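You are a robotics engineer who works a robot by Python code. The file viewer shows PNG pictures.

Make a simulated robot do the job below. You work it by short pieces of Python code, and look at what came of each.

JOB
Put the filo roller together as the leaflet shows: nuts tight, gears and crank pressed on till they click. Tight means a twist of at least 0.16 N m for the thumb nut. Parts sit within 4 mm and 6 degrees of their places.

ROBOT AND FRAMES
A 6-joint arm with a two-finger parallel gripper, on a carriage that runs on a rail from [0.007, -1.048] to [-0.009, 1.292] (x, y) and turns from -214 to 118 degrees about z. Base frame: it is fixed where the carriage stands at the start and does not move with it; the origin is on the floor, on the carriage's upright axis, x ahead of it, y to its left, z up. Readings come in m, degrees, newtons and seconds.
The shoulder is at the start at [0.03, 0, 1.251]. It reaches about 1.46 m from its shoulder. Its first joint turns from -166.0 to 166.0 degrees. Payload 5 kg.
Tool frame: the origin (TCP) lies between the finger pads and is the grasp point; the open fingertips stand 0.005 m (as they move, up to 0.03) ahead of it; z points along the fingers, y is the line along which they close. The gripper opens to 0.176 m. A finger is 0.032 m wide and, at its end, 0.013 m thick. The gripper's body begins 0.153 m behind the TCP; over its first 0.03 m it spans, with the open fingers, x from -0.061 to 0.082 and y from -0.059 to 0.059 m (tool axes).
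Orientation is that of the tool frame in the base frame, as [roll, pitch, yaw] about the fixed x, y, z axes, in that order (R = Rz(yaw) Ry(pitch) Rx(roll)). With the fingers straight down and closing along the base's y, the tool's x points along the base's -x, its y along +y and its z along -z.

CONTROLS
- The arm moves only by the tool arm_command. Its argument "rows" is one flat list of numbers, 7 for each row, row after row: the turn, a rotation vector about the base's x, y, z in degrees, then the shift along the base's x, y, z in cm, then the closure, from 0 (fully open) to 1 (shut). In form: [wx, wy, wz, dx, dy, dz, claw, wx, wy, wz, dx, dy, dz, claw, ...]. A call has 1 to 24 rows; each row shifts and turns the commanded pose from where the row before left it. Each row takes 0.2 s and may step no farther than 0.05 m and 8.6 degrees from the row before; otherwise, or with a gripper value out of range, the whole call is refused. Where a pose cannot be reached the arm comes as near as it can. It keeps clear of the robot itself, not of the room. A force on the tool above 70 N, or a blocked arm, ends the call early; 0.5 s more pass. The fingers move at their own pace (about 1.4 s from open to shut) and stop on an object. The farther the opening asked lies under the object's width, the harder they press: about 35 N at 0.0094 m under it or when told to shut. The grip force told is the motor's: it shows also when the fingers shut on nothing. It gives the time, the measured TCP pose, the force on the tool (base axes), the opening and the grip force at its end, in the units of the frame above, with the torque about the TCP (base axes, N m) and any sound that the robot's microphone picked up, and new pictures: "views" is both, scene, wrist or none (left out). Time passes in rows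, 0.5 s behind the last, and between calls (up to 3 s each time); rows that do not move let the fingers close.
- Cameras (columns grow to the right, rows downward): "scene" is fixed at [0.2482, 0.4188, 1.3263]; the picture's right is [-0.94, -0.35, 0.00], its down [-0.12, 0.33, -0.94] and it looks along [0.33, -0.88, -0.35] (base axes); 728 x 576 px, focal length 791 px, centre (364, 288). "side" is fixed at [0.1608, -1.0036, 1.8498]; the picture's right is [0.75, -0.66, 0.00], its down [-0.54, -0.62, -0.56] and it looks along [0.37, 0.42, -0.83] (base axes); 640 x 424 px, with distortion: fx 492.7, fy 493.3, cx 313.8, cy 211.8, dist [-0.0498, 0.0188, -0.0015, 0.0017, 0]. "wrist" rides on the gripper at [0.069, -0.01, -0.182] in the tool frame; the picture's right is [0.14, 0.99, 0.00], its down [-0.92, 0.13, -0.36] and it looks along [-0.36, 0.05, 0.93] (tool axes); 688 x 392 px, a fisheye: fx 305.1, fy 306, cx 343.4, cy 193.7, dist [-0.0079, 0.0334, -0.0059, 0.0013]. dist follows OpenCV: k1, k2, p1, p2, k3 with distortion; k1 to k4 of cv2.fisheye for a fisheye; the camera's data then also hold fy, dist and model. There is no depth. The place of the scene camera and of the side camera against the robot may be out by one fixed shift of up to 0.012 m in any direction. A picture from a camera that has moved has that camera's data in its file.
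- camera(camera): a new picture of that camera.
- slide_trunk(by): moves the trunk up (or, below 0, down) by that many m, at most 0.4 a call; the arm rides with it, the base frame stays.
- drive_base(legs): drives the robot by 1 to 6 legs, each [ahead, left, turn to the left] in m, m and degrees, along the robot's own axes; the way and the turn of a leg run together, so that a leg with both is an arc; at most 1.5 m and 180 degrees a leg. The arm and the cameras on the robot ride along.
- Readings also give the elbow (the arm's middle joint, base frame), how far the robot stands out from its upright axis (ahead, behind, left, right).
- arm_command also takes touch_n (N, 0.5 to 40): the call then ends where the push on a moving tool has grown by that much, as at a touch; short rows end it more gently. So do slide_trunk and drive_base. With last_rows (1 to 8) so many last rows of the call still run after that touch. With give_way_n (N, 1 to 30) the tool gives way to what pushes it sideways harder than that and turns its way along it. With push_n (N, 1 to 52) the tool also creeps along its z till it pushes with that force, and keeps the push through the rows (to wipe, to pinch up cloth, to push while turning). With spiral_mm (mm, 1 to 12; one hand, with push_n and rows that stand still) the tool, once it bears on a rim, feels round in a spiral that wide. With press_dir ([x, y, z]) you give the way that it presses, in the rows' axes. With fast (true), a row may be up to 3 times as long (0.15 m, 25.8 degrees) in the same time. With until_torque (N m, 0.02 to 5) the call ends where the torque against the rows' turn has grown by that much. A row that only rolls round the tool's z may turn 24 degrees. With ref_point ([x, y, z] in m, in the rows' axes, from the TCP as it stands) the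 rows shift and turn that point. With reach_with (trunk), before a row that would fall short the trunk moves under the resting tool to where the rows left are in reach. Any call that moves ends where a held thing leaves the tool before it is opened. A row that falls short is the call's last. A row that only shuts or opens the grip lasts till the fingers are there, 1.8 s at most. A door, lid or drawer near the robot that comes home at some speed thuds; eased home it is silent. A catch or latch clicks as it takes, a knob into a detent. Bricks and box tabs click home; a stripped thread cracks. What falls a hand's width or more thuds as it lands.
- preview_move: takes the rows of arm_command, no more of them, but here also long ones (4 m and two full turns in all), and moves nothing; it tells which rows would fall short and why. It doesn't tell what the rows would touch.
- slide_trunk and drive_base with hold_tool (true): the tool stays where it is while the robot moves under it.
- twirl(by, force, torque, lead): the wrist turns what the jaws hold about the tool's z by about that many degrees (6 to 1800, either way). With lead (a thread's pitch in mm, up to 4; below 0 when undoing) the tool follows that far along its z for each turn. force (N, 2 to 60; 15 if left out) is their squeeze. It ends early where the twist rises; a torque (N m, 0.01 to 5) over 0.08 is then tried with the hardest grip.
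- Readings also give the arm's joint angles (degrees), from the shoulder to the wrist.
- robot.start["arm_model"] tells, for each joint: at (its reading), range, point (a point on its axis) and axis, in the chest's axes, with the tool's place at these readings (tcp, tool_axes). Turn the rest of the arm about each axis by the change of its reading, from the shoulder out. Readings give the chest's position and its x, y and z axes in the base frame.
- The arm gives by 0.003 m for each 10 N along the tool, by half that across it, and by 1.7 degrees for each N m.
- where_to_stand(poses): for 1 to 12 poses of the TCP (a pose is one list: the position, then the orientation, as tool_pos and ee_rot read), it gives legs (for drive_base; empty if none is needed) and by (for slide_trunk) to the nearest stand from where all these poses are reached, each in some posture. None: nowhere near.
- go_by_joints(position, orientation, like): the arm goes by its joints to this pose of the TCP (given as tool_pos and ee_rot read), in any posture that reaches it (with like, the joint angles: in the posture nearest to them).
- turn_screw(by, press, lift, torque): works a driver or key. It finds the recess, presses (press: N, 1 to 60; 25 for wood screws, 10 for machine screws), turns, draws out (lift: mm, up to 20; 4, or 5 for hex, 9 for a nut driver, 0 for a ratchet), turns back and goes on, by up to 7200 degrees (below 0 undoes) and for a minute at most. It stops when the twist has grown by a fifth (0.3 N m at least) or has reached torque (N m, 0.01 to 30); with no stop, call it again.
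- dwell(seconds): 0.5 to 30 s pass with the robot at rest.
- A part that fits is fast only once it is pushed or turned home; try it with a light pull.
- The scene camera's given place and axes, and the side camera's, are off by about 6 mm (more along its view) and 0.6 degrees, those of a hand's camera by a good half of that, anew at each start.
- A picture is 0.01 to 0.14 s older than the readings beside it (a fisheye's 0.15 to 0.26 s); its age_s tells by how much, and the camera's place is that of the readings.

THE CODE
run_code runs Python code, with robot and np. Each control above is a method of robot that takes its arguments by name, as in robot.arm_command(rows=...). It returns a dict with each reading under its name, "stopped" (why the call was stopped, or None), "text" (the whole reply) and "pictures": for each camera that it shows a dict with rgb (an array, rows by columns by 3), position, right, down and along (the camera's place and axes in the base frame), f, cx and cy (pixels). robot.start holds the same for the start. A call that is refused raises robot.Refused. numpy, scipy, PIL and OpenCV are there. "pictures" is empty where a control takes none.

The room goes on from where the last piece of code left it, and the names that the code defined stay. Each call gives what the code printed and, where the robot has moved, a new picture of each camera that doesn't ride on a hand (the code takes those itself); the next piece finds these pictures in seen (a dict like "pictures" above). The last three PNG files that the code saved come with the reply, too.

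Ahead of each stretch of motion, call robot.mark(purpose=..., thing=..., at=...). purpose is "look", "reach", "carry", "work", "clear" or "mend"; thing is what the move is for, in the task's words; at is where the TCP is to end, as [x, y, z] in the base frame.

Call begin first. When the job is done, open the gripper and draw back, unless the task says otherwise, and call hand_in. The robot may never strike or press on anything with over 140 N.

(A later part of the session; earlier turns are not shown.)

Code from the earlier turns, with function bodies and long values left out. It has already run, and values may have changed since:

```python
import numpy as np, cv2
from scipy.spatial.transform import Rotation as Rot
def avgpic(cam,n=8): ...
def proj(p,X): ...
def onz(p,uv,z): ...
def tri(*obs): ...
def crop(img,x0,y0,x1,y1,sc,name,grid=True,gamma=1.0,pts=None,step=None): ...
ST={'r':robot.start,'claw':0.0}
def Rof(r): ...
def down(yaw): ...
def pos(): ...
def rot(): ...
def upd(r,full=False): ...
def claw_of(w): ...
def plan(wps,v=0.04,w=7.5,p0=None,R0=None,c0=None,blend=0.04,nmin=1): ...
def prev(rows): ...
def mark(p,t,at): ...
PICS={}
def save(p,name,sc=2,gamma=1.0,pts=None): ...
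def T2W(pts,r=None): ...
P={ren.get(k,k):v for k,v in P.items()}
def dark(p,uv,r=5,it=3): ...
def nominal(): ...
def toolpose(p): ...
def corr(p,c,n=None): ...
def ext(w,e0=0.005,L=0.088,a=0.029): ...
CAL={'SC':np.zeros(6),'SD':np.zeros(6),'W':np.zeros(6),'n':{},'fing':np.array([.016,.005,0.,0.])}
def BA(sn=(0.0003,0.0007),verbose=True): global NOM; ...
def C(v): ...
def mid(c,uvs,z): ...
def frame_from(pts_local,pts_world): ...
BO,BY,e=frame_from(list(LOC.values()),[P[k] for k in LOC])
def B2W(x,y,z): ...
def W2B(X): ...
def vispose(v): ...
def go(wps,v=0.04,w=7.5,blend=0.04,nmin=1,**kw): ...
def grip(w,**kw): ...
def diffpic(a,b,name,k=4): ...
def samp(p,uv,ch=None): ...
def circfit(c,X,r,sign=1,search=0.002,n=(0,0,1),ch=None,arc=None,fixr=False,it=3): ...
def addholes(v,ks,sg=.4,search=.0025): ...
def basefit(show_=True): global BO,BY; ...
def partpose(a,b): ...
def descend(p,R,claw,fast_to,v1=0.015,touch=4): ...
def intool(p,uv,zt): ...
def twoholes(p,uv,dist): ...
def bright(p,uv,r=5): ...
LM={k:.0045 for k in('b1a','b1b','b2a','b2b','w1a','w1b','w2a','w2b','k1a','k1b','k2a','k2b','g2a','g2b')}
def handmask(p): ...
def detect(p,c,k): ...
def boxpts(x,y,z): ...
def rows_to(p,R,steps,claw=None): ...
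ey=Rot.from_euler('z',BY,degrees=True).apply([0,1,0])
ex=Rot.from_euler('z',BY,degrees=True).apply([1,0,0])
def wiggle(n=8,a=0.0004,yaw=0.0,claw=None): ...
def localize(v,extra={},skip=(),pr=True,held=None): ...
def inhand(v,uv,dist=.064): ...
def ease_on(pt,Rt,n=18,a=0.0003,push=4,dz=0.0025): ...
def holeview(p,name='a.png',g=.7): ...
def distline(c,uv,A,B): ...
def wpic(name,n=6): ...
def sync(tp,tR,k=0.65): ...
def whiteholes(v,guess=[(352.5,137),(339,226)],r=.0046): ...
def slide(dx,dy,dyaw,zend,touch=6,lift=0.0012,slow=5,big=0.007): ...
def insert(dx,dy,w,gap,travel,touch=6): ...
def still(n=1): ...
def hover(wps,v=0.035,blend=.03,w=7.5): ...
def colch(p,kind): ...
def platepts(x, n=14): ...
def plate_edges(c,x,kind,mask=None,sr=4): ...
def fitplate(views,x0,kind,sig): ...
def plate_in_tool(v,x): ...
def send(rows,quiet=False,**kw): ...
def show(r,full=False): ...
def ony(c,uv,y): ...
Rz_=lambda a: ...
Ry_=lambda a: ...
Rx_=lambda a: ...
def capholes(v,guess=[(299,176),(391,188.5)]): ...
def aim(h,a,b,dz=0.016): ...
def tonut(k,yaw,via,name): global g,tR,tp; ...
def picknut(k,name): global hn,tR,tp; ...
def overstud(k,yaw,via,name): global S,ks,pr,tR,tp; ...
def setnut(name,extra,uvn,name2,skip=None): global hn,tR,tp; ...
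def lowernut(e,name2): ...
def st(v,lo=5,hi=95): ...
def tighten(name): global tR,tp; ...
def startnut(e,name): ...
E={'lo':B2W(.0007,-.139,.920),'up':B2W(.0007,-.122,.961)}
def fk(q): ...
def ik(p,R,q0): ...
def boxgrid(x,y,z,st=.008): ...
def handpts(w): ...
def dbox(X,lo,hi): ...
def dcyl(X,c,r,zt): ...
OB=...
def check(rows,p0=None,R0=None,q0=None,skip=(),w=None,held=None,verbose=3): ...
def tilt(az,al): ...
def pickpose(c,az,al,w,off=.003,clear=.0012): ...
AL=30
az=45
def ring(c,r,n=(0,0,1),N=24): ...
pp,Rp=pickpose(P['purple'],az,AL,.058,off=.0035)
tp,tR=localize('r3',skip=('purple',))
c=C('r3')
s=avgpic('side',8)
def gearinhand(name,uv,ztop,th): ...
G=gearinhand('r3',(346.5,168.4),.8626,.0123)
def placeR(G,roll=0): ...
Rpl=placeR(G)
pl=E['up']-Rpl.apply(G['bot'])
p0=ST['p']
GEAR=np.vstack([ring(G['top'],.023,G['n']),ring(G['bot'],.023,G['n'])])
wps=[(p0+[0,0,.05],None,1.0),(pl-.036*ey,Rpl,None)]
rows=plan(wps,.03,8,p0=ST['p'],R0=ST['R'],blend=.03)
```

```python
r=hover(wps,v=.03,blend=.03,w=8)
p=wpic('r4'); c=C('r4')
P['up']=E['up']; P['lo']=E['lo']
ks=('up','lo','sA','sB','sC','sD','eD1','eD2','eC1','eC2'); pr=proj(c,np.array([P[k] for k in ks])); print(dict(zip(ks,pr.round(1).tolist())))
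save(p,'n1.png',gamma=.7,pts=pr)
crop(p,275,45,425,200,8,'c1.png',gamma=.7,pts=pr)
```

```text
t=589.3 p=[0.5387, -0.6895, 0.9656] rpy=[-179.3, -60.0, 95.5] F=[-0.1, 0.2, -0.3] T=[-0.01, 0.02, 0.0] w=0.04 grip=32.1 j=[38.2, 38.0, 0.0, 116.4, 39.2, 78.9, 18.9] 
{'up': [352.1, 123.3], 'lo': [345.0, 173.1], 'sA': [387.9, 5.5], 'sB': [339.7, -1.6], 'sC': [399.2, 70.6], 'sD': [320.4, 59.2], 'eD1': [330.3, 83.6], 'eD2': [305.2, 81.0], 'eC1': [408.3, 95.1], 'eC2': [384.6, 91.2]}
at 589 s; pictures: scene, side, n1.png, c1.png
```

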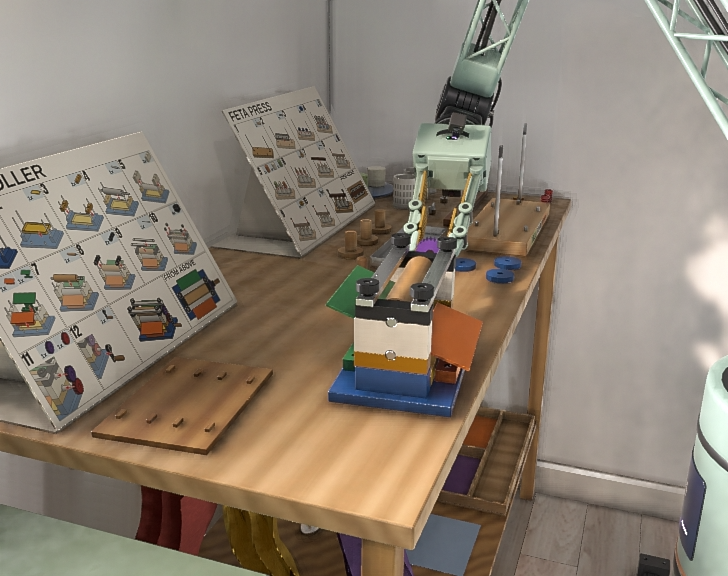

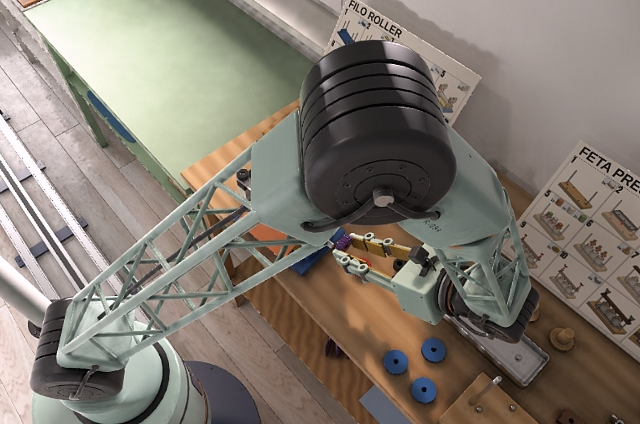

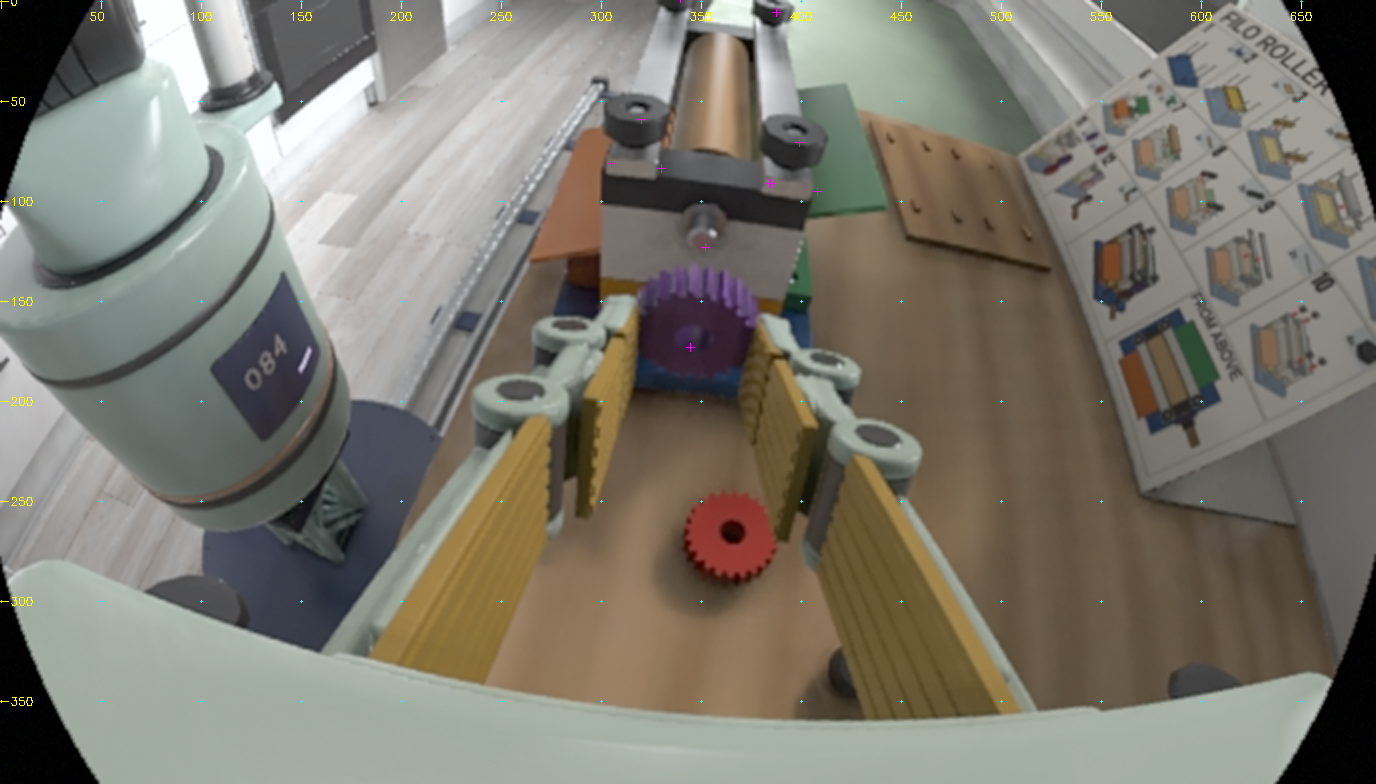

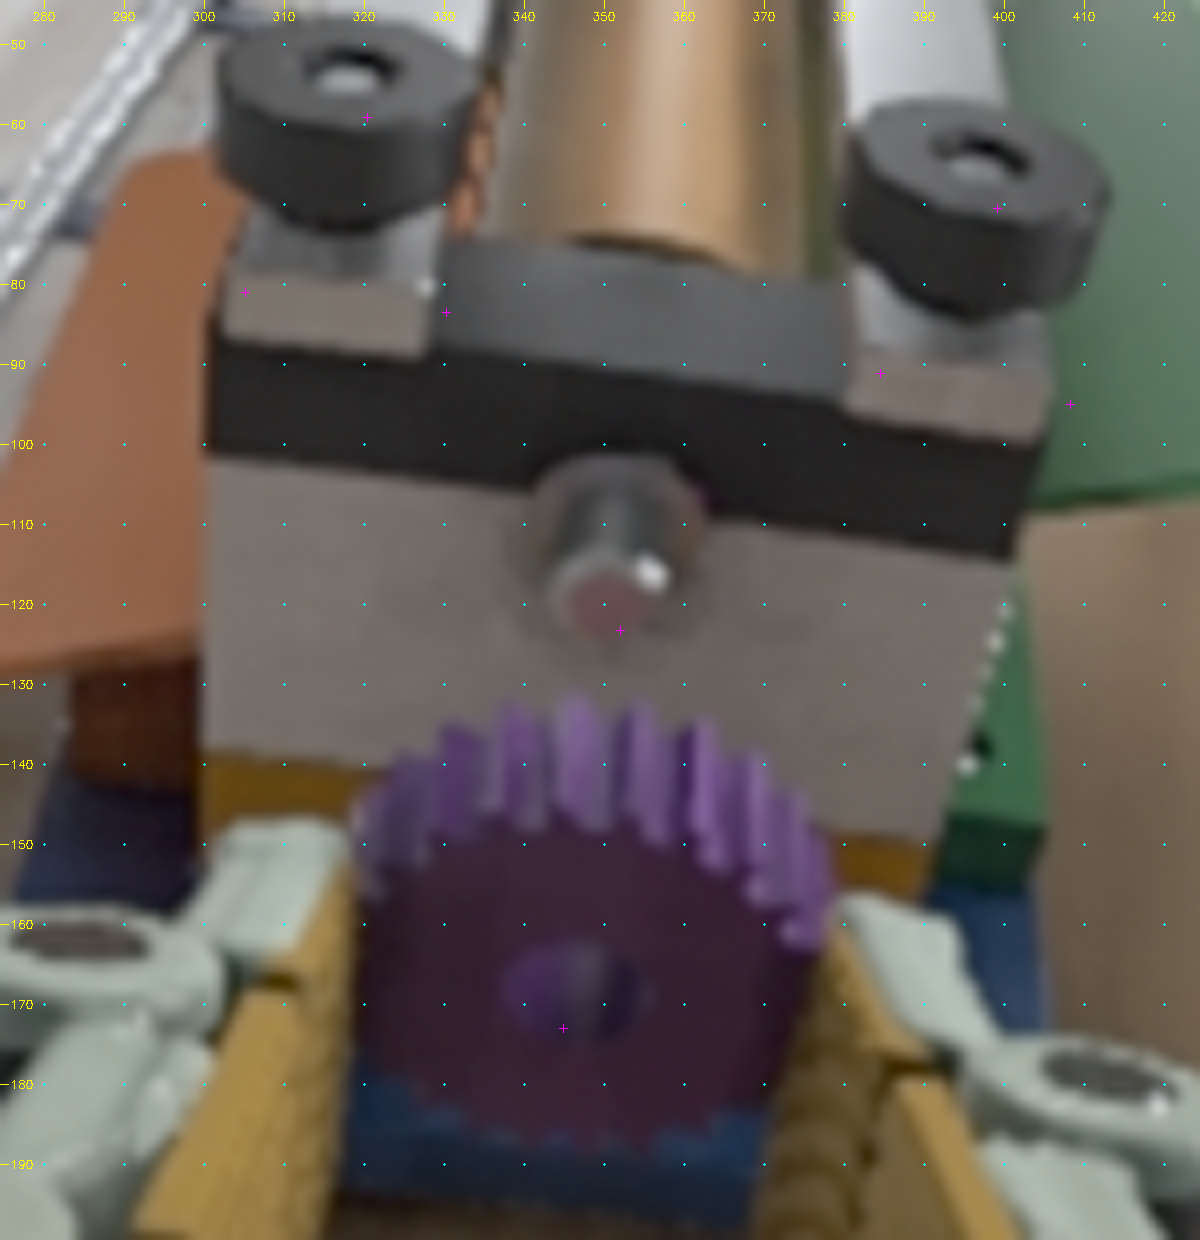

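```python
GB=boxpts((-.02,.036),(-.024,.024),(.008,.046))
tp,tR=localize('r4',extra={'up':(350.1,119.8,.25),'sD':(318.0,54.3,.8),'sC':(396.0,65.3,.8),'eD2':(303.0,77.5,.5),'eD1':(328.3,80.3,.5),'eC2':(381.5,88.0,.5),'eC1':(406.2,91.8,.5)},held=GB)
c=C('r4')
for k,uv_ in(('fD',(300.0,101.5)),('fC',(400.8,114.5)),('gD',(299.5,138.3)),('gC',(392.5,149.3))):
    b=ony(c,uv_,-0.107); P[k]=B2W(*b); print(k,b)
print('collar',ony(c,(351.8,109.0),-0.111))
def gearerr(k):
    e=P[k]-(tp+tR.apply(G['bot'])); n=tR.apply(G['n']); w=np.degrees(np.cross(n,-ey)); print('err x,y,z mm',np.round(1000*np.array([e@ex,e@ey,e[2]]),2),'turn',w.round(2)); return e,w
e,w=gearerr('up')
print('hole px pred',proj(c,tp+tR.apply(G['top'])))
```

```text
r4 lm 8 rms 0.74 {'sD': [0.3, 1.7], 'sC': [0.9, 1.9], 'eC2': [0.8, -0.4]} n [ 1.9 -1.9 -1.2 -1.5  0.4 -1.8]
   tcp [ 0.5398 -0.6909  0.9628] base [ 0.0017 -0.1978  0.9628] rpy [-179.26  -59.83   95.39] vis-est mm [ 1.1 -3.3 -2.7] [-0.24  0.35  0.02]
fD [-0.043  -0.107   0.9613]
fC [ 0.0439 -0.107   0.962 ]
gD [-0.0429 -0.107   0.9188]
gC [ 0.046  -0.107   0.9203]
collar [ 0.0014 -0.111   0.9629]
err x,y,z mm [-0.72 39.39  2.78] turn [ 0.2   0.02 -0.02]
hole px pred [[346.5005 168.3977]]
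at 589 s; pictures: none, as the robot has not moved
```

```python
ST['p']=tp.copy(); ST['R']=tR
R1=Rot.from_rotvec(np.radians(w))*tR; pl=P['up']-R1.apply(G['bot'])
r=hover([(pl-.004*ey,R1,None)],v=.012)
p=wpic('r5'); CAL['n']['r5']=CAL['n']['r4'].copy(); c=C('r5')
ks=('up','sC','sD','eD1','eD2','eC1','eC2','fC','fD'); pr=proj(c,np.array([P[k] for k in ks])); print(dict(zip(ks,pr.round(1).tolist())))
crop(p,275,55,425,200,8,'c1.png',gamma=.7,pts=pr)
```

```text
t=591.0 p=[0.5347, -0.6533, 0.9665] rpy=[-179.0, -60.3, 95.2] F=[-0.3, 0.0, -0.2] T=[-0.01, 0.0, -0.04] w=0.04 grip=32.6 j=[36.1, 36.8, 0.0, 119.6, 41.5, 77.2, 18.3] 
{'up': [347.6, 153.4], 'sC': [399.7, 94.0], 'sD': [311.9, 82.0], 'eD1': [323.0, 110.0], 'eD2': [295.2, 107.3], 'eC1': [409.8, 121.8], 'eC2': [383.4, 117.9], 'fC': [403.5, 145.4], 'fD': [292.6, 131.7]}
at 591 s; pictures: scene, side, c1.png
```

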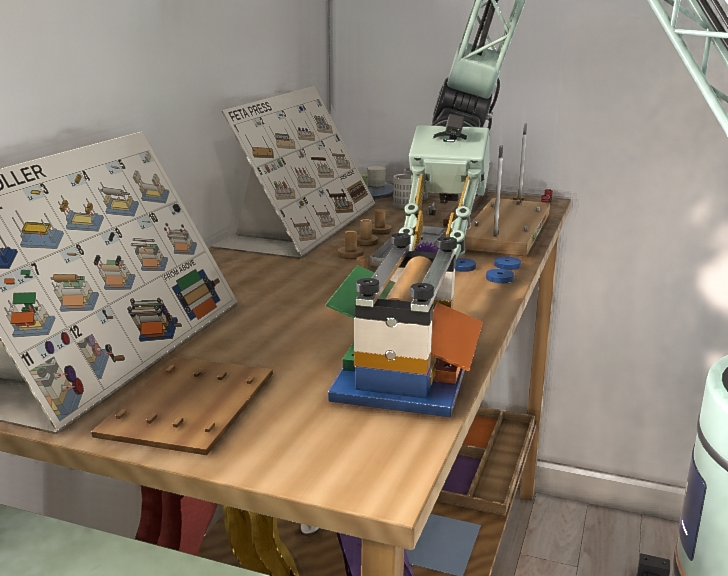

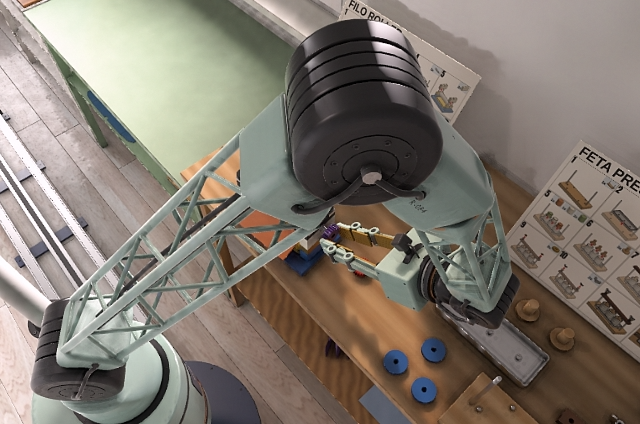

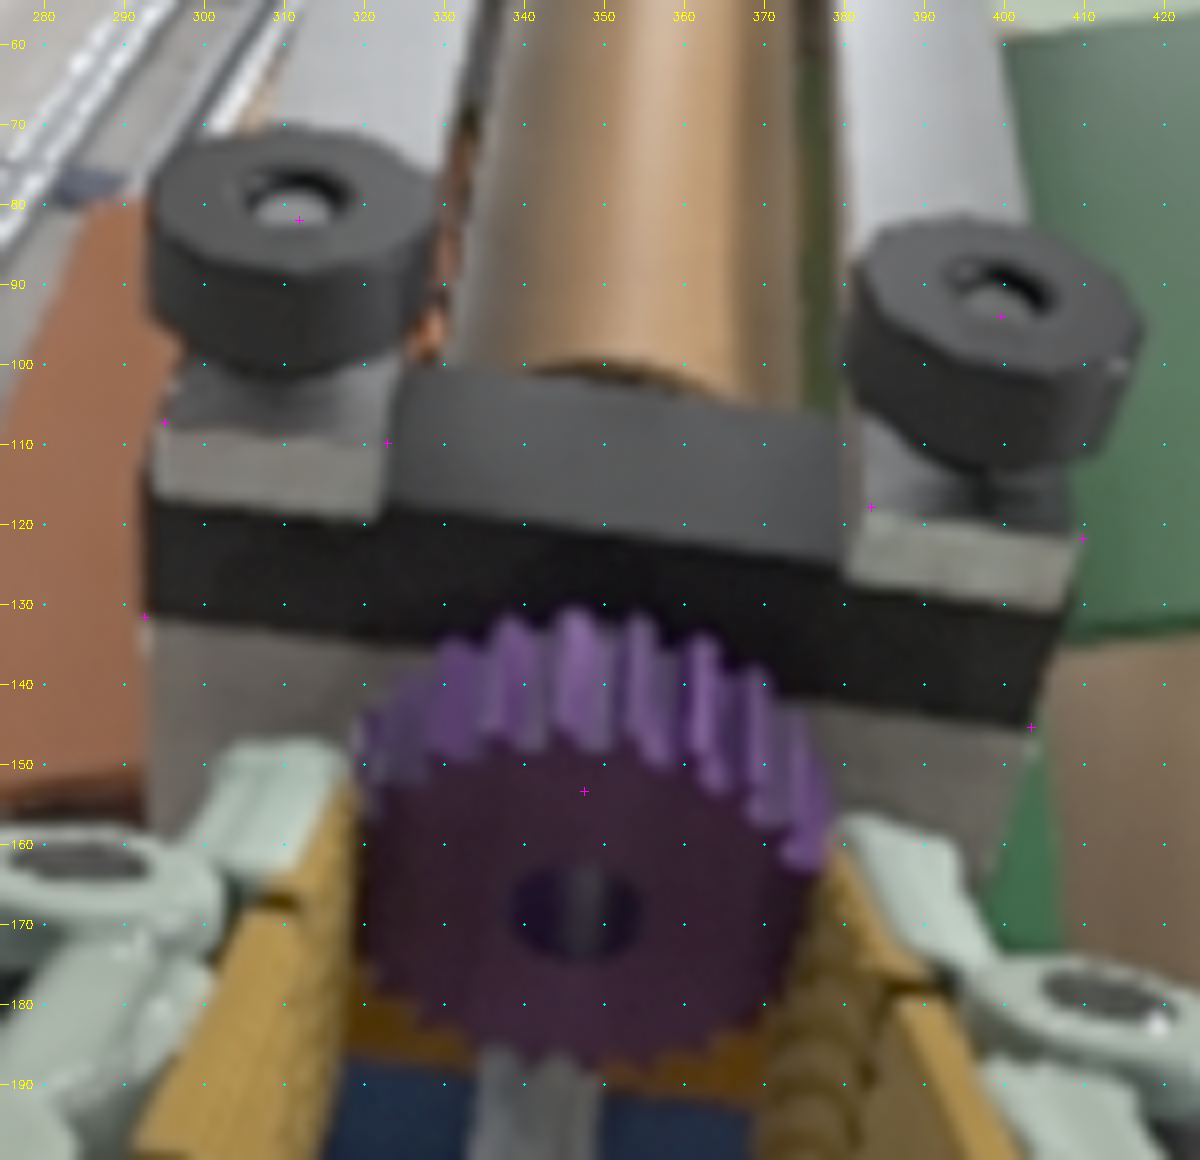

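```python
tp,tR=localize('r5',extra={'fD':(292.6,131.7,.3),'fC':(403.3,145.6,.3),'eD2':(294.5,107.2,.6),'eD1':(323.0,110.1,.6),'eC2':(382.5,118.0,.6),'eC1':(409.5,122.0,.6)},held=GB)
e,w=gearerr('up')
def slideon(e,w,steps,touch=5):
    cl=ST['claw']; lat=e-(e@ey)*ey
    return send([np.r_[w*.7,100*lat,cl]]+[np.r_[0,0,0,100*s*ey,cl] for s in steps],touch_n=touch)
mark('work','purple gear',pl+.012*ey)
r=slideon(e,w,[.0015,.0015,.001,.001,.001,.0015,.0015,.0015,.0015,.001,.001,.001,.001,.001])
p=wpic('r6'); CAL['n']['r6']=CAL['n']['r5'].copy(); c=C('r6'); pr=proj(c,np.array([P[k] for k in ks])); print(dict(zip(ks,pr.round(1).tolist())))
crop(p,275,55,425,200,8,'c1.png',gamma=.6,pts=pr)
```

```text
r5 lm 7 rms 0.27 {} n [ 2.2 -2.  -1.2 -0.9 -0.  -0.7]
   tcp [ 0.5355 -0.6552  0.9661] base [ 0.0012 -0.1619  0.9661] rpy [-178.96  -60.2    95.12] vis-est mm [0.2 0.6 0.7] [0.15 0.16 0.01]
err x,y,z mm [-0.22  3.45 -0.76] turn [-0.16 -0.02 -0.01]
t=593.3 p=[0.5318, -0.6461, 0.9657] rpy=[-179.0, -60.2, 95.2] F=[0.6, -0.6, -1.4] T=[-0.05, -0.01, 0.01] w=0.04 grip=31.8 j=[35.6, 36.7, 0.0, 120.2, 41.8, 76.7, 18.2] STOP
   > stopped in row 9: the force on the tool changed by as much as was asked; the commanded pose now lies on the row's line, as far along as the tool got
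{'up': [345.8, 159.9], 'sC': [399.2, 99.1], 'sD': [309.3, 86.8], 'eD1': [320.6, 115.6], 'eD2': [292.2, 112.8], 'eC1': [409.4, 127.6], 'eC2': [382.5, 123.7], 'fC': [402.9, 151.3], 'fD': [289.8, 137.4]}
at 593 s; pictures: scene, side, c1.png
```

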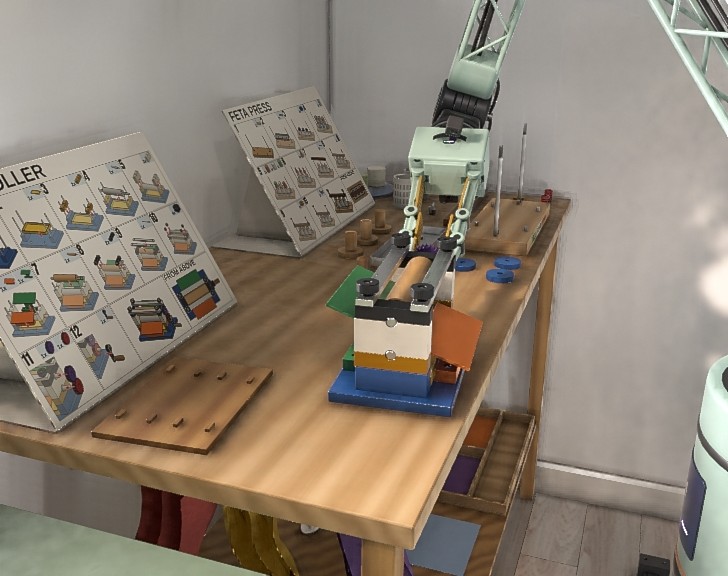

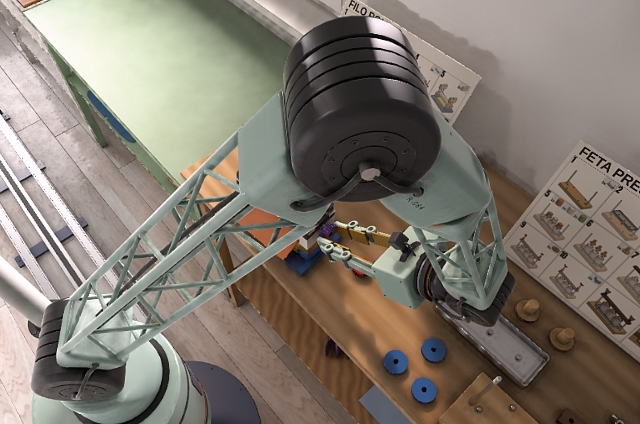

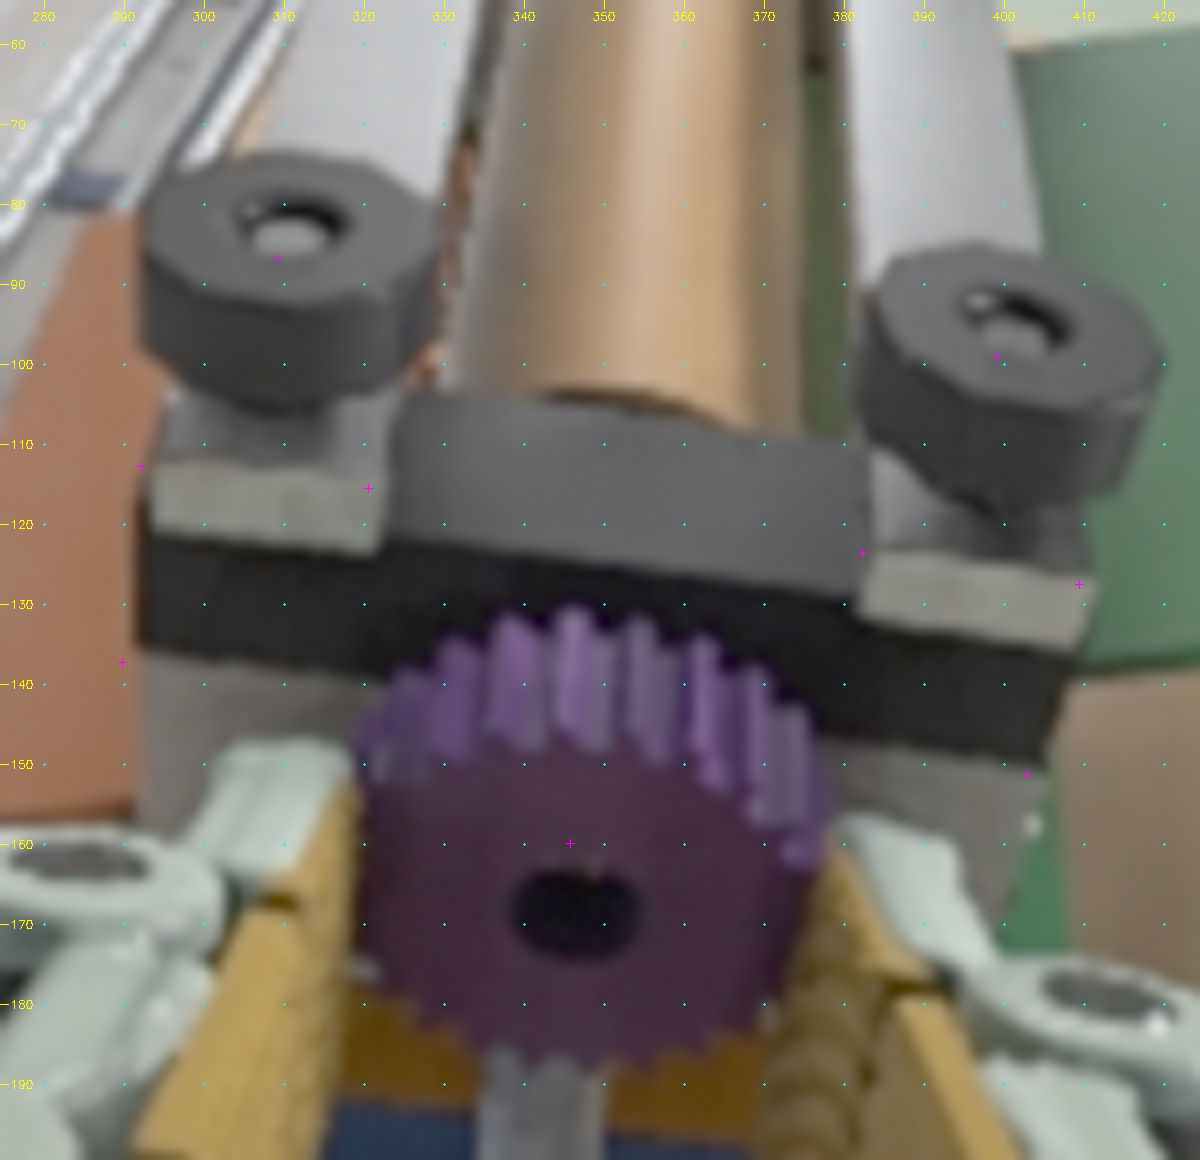

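```python
tp,tR=localize('r6',extra={'fD':(291.9,135.9,.3),'fC':(405.2,150.2,.3),'eD2':(293.7,111.2,.6),'eD1':(323.2,114.3,.6),'eC2':(384.0,122.6,.6),'eC1':(411.5,126.7,.6)},held=GB)
e,w=gearerr('up'); print(proj(C('r6'),P['up']))
s=avgpic('side',12); crop(s,305,205,365,260,16,'c2.png',gamma=.6)
```

```text
r6 lm 7 rms 0.38 {'eC2': [1.0, -0.2]} n [ 0.8 -2.  -2.8 -0.6  0.1 -0.2]
   tcp [ 0.534  -0.6485  0.9646] base [ 0.0005 -0.155   0.9646] rpy [-179.11  -60.23   95.19] vis-est mm [ 2.2 -2.4 -1.1] [ 0.04 -0.05 -0.1 ]
err x,y,z mm [ 0.48 -3.41  0.75] turn [-0.19 -0.02  0.05]
[[348.079  158.7569]]
at 593 s; pictures: c2.png
```

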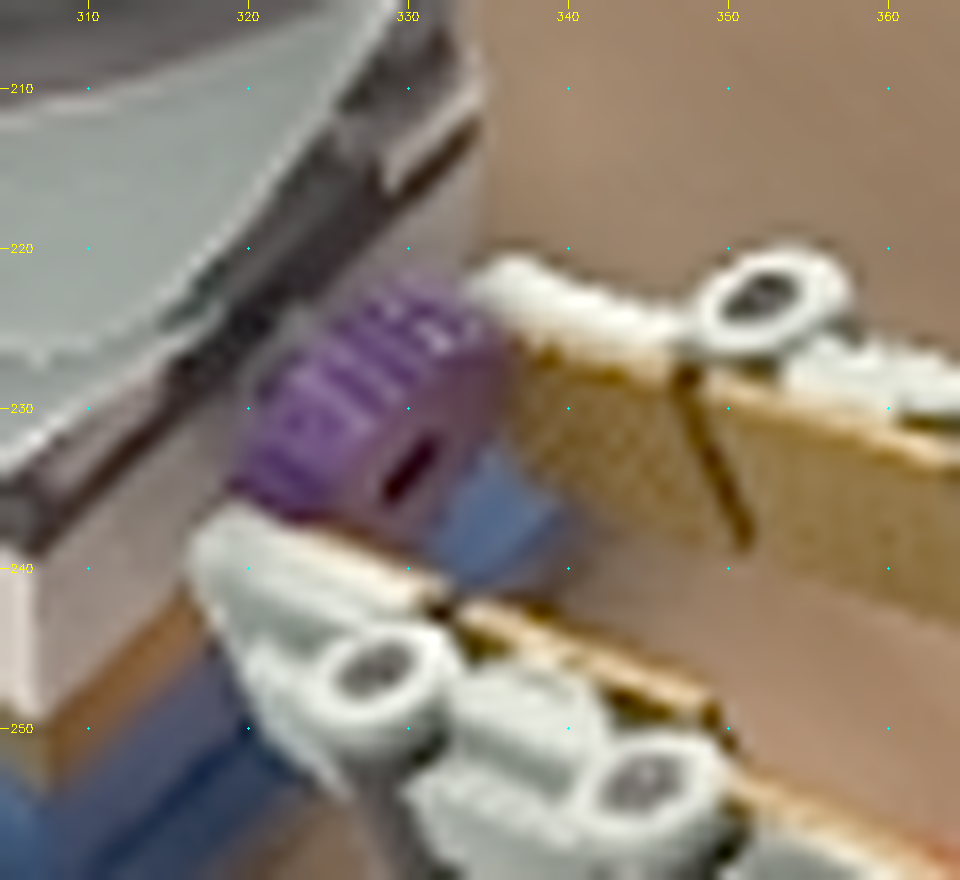

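```python
r=send(still(2),push_n=18,spiral_mm=2,press_dir=[float(x) for x in ey],quiet=True); print(r['text'])
p=wpic('r7'); CAL['n']['r7']=CAL['n']['r6'].copy(); c=C('r7'); pr=proj(c,np.array([P[k] for k in ks])); print(dict(zip(ks,pr.round(1).tolist())))
crop(p,275,55,425,200,8,'c1.png',gamma=.6,pts=pr)
s=avgpic('side',12); crop(s,305,205,365,260,16,'c2.png',gamma=.6)
```

```text
t=596.5 p=[0.5318, -0.6356, 0.9669] rpy=[-179.9, -59.8, 96.2] F=[1.5, -4.3, -0.6] T=[-0.04, 0.03, 0.05] w=0.04 grip=32.1 j=[34.8, 36.1, 0.0, 121.2, 42.5, 75.7, 17.6] STOP
   > mean force: [0.66, -5.46, -1.53]
   > the tool went since the first touch: [-0.0002, 0.0011, 0.0001]
   > heard: snap
   > stopped in row 2: it sank and bears again, or is held from two sides; the commanded pose is now the measured one
time: 596.5
tool_pos: [0.5318, -0.6356, 0.9669]
ee_rot: [-179.9, -59.8, 96.2]
contact_force: [1.5, -4.3, -0.6]
mean force: [0.66, -5.46, -1.53]
torque: [-0.04, 0.03, 0.05]
width: 0.04
grip_force: 32.1
joint angles: [34.8, 36.1, 0.0, 121.2, 42.5, 75.7, 17.6]
elbow: [0.3791, -0.7939, 1.5504]
joints allow a turn about the tool's z of: [150.0, -190.0]
the tool went since the first touch: [-0.0002, 0.0011, 0.0001]
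trunk travel left (down, up): [-0.019, 0.331]
robot x, y, heading: [0.0026, -0.5593, 0.2]
stands out: [0.618, 0.247, 2.08, 0.72]
chest position: [0.0044, -0.5593, 1.0522]
chest axes: [[1.0, 0.0067, -0.0001], [-0.0067, 1.0, 0.0001], [0.0001, -0.0001, 1.0]]
heard: snap
stopped in row 2: it sank and bears again, or is held from two sides; the commanded pose is now the measured one
{'up': [346.4, 168.0], 'sC': [403.2, 104.8], 'sD': [308.7, 91.0], 'eD1': [320.4, 121.6], 'eD2': [290.5, 118.4], 'eC1': [413.4, 135.0], 'eC2': [385.3, 130.6], 'fC': [406.0, 158.9], 'fD': [288.0, 143.4]}
at 597 s; pictures: scene, side, c1.png, c2.png
```

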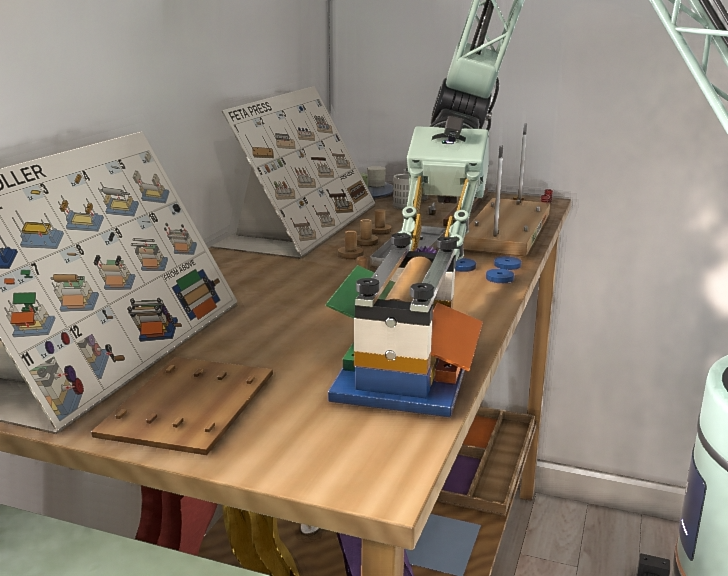

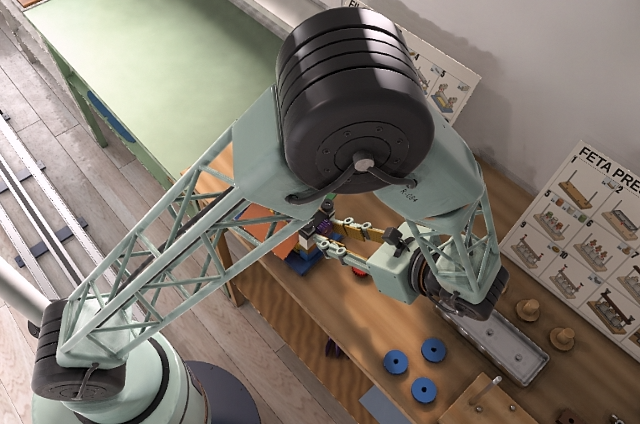

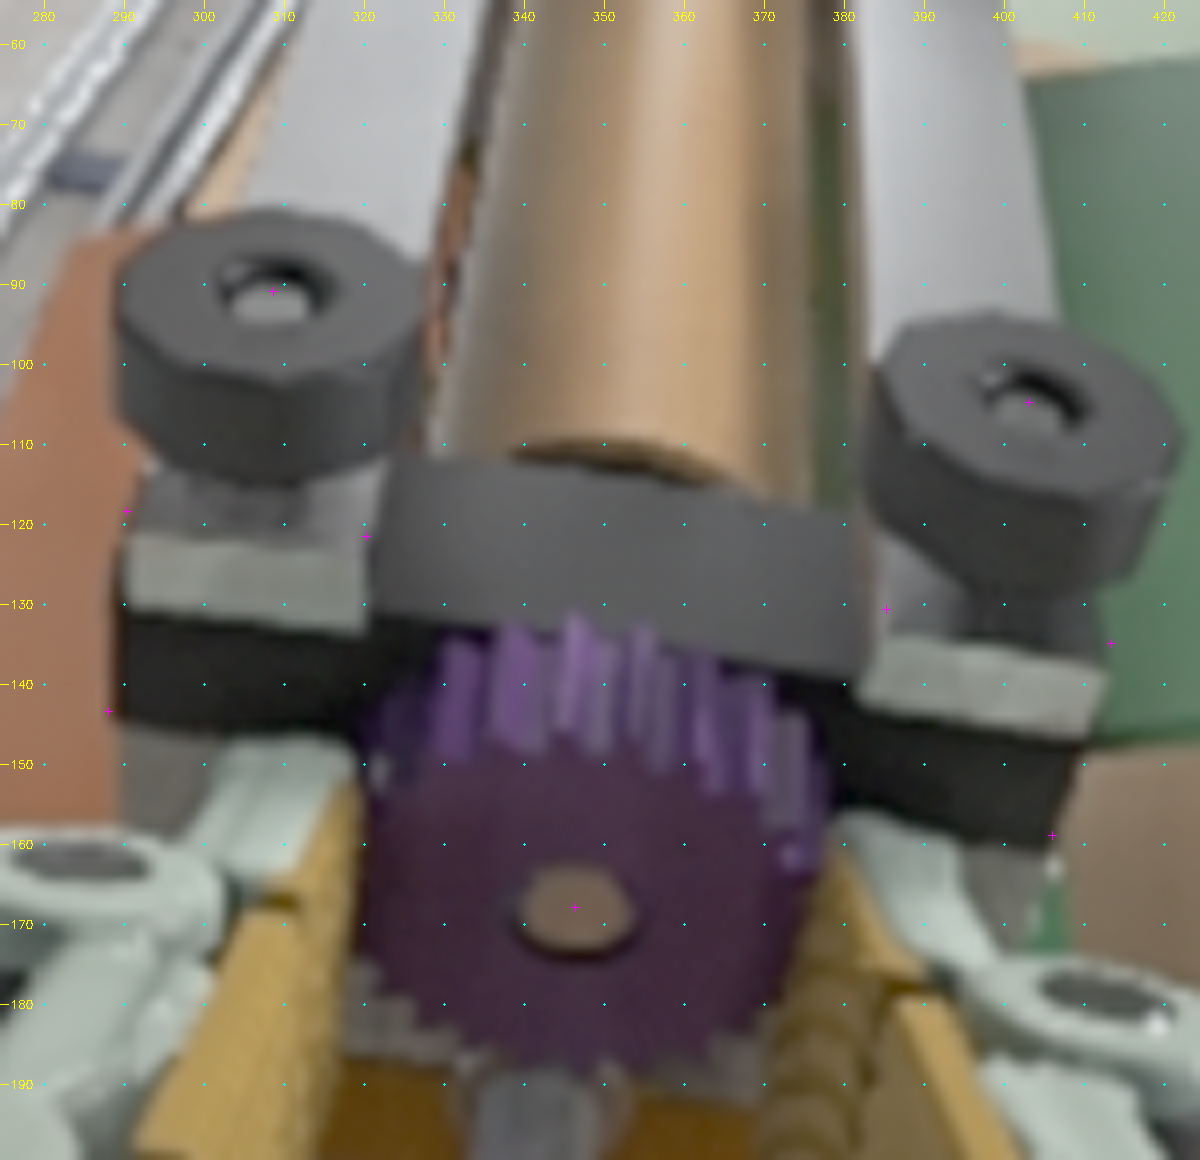

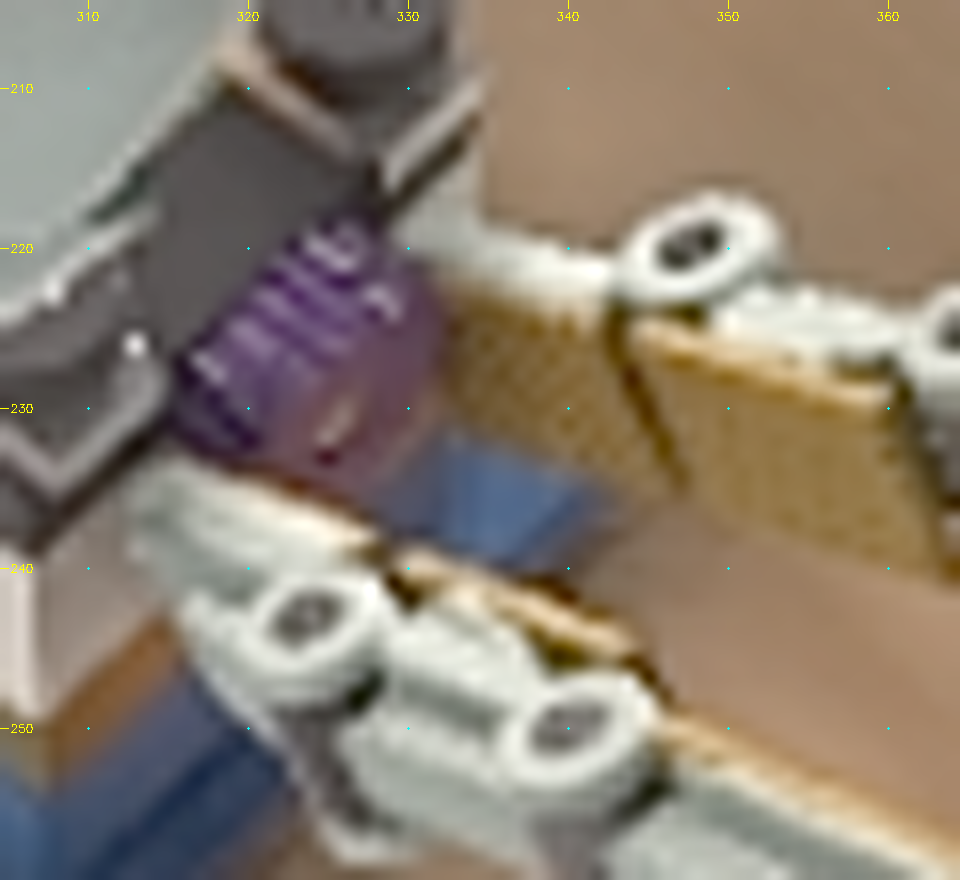

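```python
def pullcheck(n=7,touch=9):
    cl=ST['claw']; p0=pos(); r=send([np.r_[0,0,0,-0.1*ey,cl]]*n,touch_n=touch); print('moved back mm',round(-1000*(pos()-p0)@ey,1)); return r
r=pullcheck()
p=wpic('r8'); crop(p,275,55,425,200,8,'c1.png',gamma=.6)
```

```text
t=598.4 p=[0.5316, -0.6395, 0.9668] rpy=[-180.0, -59.8, 96.2] F=[0.2, 6.3, -0.5] T=[-0.03, -0.04, 0.0] w=0.04 grip=31.9 j=[35.1, 36.2, 0.0, 120.9, 42.3, 75.9, 17.6] 
moved back mm 3.9
at 598 s; pictures: scene, side, c1.png
```

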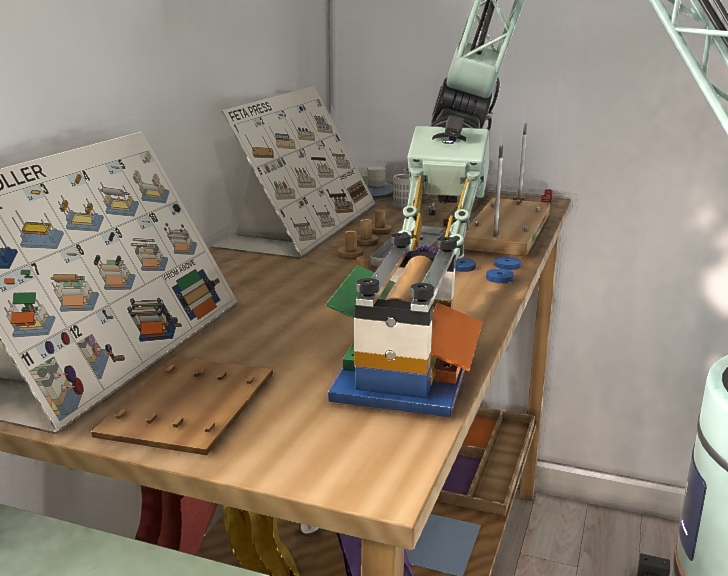

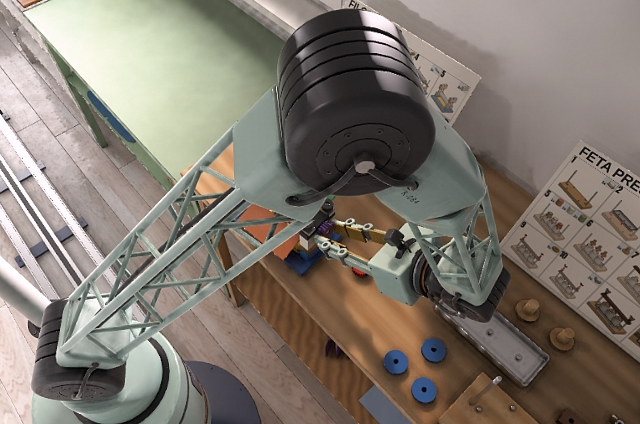

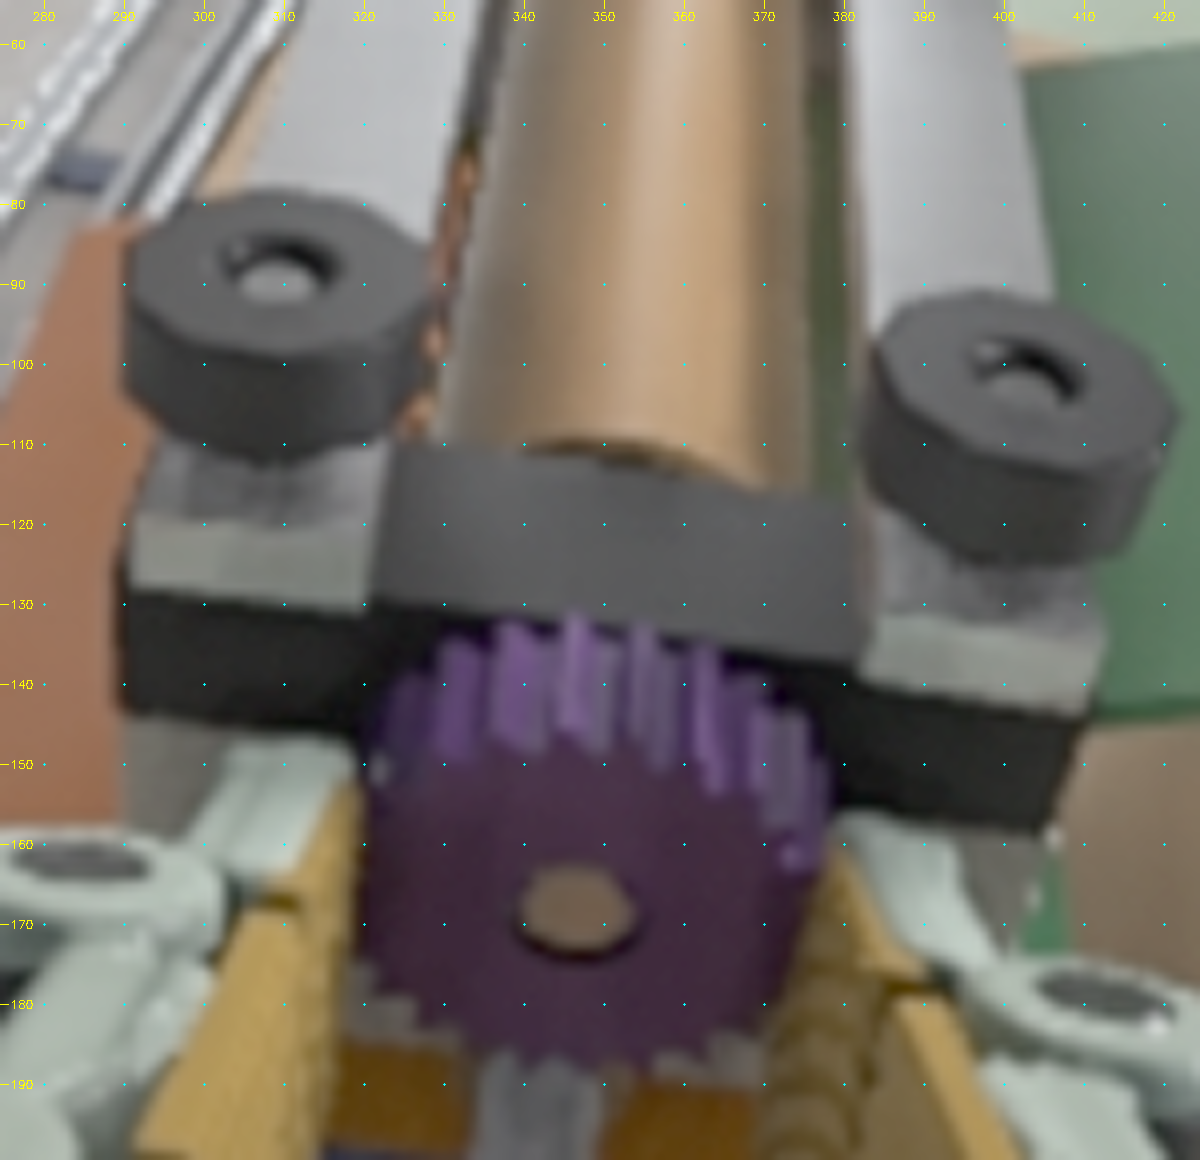

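```python
tp,tR=localize('r8',extra={'fD':(289.2,143.3,.3),'fC':(406.0,158.5,.3),'eD2':(291.0,118.2,.6),'eD1':(321.3,121.3,.6),'eC2':(384.3,130.6,.6),'eC1':(412.8,135.0,.6)},held=GB)
gearerr('up')
OB.pop('purple'); OB['upgear']=lambda X:dbox(W2B(X),(-.020,-.1245,.940),(.022,-.11,.983))
ST['p']=tp.copy(); ST['R']=tR
for az in(0,15,30):
    pp,Rp=pickpose(P['red'],az,AL,.058,off=.004); p0=ST['p']
    wps=[(p0-.022*ey+[0,0,.004],None,None),(pp+[0,-.005,.06],Rp,None),(pp,None,None)]
    rows=plan(wps,.03,8,p0=ST['p'],R0=ST['R'],blend=.02,c0=claw_of(.058)); print(az); a,b,q=check(rows,skip=('table',))
    hg=Rp.inv().apply(P['red']-[0,0,.012]-pp); Rpl=tilt(90+BY,AL-90); pl=E['lo']-Rpl.apply(hg)
    wps=[(pp+[0,0,.04],None,None),(pl-.03*ey,Rpl,None)]
    check(plan(wps,.03,8,p0=a,R0=b,blend=.03,c0=claw_of(.04)),a,b,q,skip=('red','table'),w=.04,held=GEAR)
```

```text
r8 lm 7 rms 0.4 {'eD2': [0.8, 0.4], 'eC2': [0.9, -0.0]} n [ 1.1 -0.5 -1.5 -1.3  0.4 -1. ]
   tcp [ 0.5334 -0.6402  0.9652] base [ 0.0008 -0.1467  0.9652] rpy [-179.96  -59.71   96.09] vis-est mm [ 0.9  2.4 -1.7] [-0.09 -0.04 -0.17]
err x,y,z mm [  0.24 -11.67   0.51] turn [ 0.33  0.04 -0.1 ]
0
close: {'fing-red': (5, 18), 'fing-upgear': (8, 0), 'fing-upshaft': (11, 7), 'fing-loshaft': (14, 12), 'fing-core': (16, 0), 'fing-plate': (30, 19), 'fing-hub': (31, 19), 'arm-leaf': (32, 19)}
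20 rows; max joint step [ 2.  2.  0.  2.  5.  4. 12.] min [ 11.  24.   0. 109.  -6.  52.  18.] max [ 36.  37.   0. 123.  42.  77. 174.] end [ 11.  37.   0. 110.  -6.  63. 174.]
close: {'arm-rod1': (11, 17), 'fing-loshaft': (18, 9), 'held-loshaft': (22, 11), 'body-rod1': (26, 17), 'fing-upgear': (28, 6), 'fing-upshaft': (34, 8)}
18 rows; max joint step [ 2.  2.  0.  2.  5.  4. 13.] min [ 11.  27.   0. 110.  -6.  49.  16.] max [ 39.  42.   0. 122.  40.  77. 174.] end [ 39.  42.   0. 116.  39.  77.  16.]
15
close: {'fing-red': (5, 17), 'fing-upgear': (8, 0), 'fing-loshaft': (9, 17), 'fing-upshaft': (12, 10), 'fing-core': (16, 0), 'fing-hub': (19, 18), 'fing-plate': (25, 18)}
19 rows; max joint step [ 3.  2.  0.  2.  6.  4. 12.] min [  7.  24.   0. 111. -12.  50.  18.] max [ 36.  36.   0. 123.  42.  77. 167.] end [  7.  36.   0. 112. -12.  61. 167.]
close: {'arm-rod1': (11, 16), 'fing-loshaft': (16, 0), 'held-loshaft': (22, 11), 'body-rod1': (26, 16), 'fing-upgear': (27, 5), 'fing-hub': (31, 0), 'fing-upshaft': (32, 6)}
17 rows; max joint step [ 3.  3.  0.  2.  6.  5. 13.] min [  7.  26.   0. 112. -12.  47.  16.] max [ 39.  42.   0. 123.  40.  77. 167.] end [ 39.  42.   0. 116.  39.  77.  16.]
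30
close: {'fing-red': (5, 16), 'fing-upgear': (8, 0), 'fing-loshaft': (8, 17), 'fing-upshaft': (14, 10), 'fing-hub': (14, 17), 'fing-core': (16, 0), 'fing-plate': (23, 17), 'body-core': (34, 17)}
18 rows; max joint step [ 3.  3.  0.  2.  7.  5. 13.] min [  4.  23.   0. 113. -19.  48.  18.] max [ 36.  36.   0. 123.  42.  77. 161.] end [  4.  35.   0. 115. -19.  57. 161.]
close: {'arm-rod1': (11, 15), 'fing-loshaft': (12, 4), 'held-loshaft': (22, 10), 'fing-upgear': (23, 3), 'body-rod1': (26, 15), 'fing-core': (28, 1), 'fing-upshaft': (30, 4), 'fing-hub': (30, 0)}
16 rows; max joint step [ 3.  3.  0.  2.  8.  5. 14.] min [  4.  25.   0. 114. -19.  45.  16.] max [ 39.  42.   0. 123.  39.  77. 161.] end [ 39.  42.   0. 116.  39.  77.  16.]
at 598 s; pictures: none, as the robot has not moved
```

```python
c=C('r8'); pr=proj(c,P['lo']); print(pr); crop(PICS['r8'],310,180,380,250,12,'c1.png',gamma=.6,pts=pr)
AL=35; az=22
pp,Rp=pickpose(P['red'],az,AL,.054,off=.004); p0=ST['p']
wps=[(p0-.024*ey+[0,0,.004],None,None),(pp+[0.004,-.008,.06],Rp,None),(pp+[0,0,.02],None,None),(pp,None,None)]
rows=plan(wps,.03,8,p0=ST['p'],R0=ST['R'],blend=.02,c0=claw_of(.054)); a,b,q=check(rows,skip=('table',))
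hg=Rp.inv().apply(P['red']-[0,0,.012]-pp); Rpl=tilt(90+BY,AL-90); pl=E['lo']-Rpl.apply(hg)
w2=[(pp+[0,-.008,.04],None,None),(pl-.016*ey,Rpl,None),(pl-.005*ey,None,None)]
check(plan(w2,.03,8,p0=a,R0=b,blend=.03,c0=claw_of(.04)),a,b,q,skip=('red','table'),w=.04,held=GEAR)
```

```text
[[338.9668 220.3063]]
close: {'fing-red': (4, 18), 'fing-upgear': (6, 0), 'fing-loshaft': (10, 17), 'arm-leaf': (13, 18), 'fing-hub': (14, 18), 'fing-core': (16, 0), 'fing-upshaft': (16, 10), 'fing-plate': (24, 18), 'body-leaf': (30, 18)}
19 rows; max joint step [ 3.  3.  0.  2.  6.  4. 12.] min [  5.  24.   0. 109. -16.  51.  18.] max [ 36.  38.   0. 122.  42.  77. 165.] end [  5.  38.   0. 110. -16.  65. 165.]
close: {'held-loshaft': (13, 13), 'fing-loshaft': (15, 16), 'held-upgear': (18, 16), 'arm-leaf': (20, 0), 'held-upshaft': (23, 16), 'fing-hub': (27, 0), 'fing-upgear': (27, 4), 'fing-upshaft': (31, 6), 'held-core': (33, 16)}
17 rows; max joint step [ 3.  3.  0.  2.  7.  5. 13.] min [  5.  26.   0. 110. -16.  47.  17.] max [ 37.  38.   0. 123.  40.  72. 165.] end [ 36.  38.   0. 120.  40.  71.  17.]
at 598 s; pictures: c1.png
```

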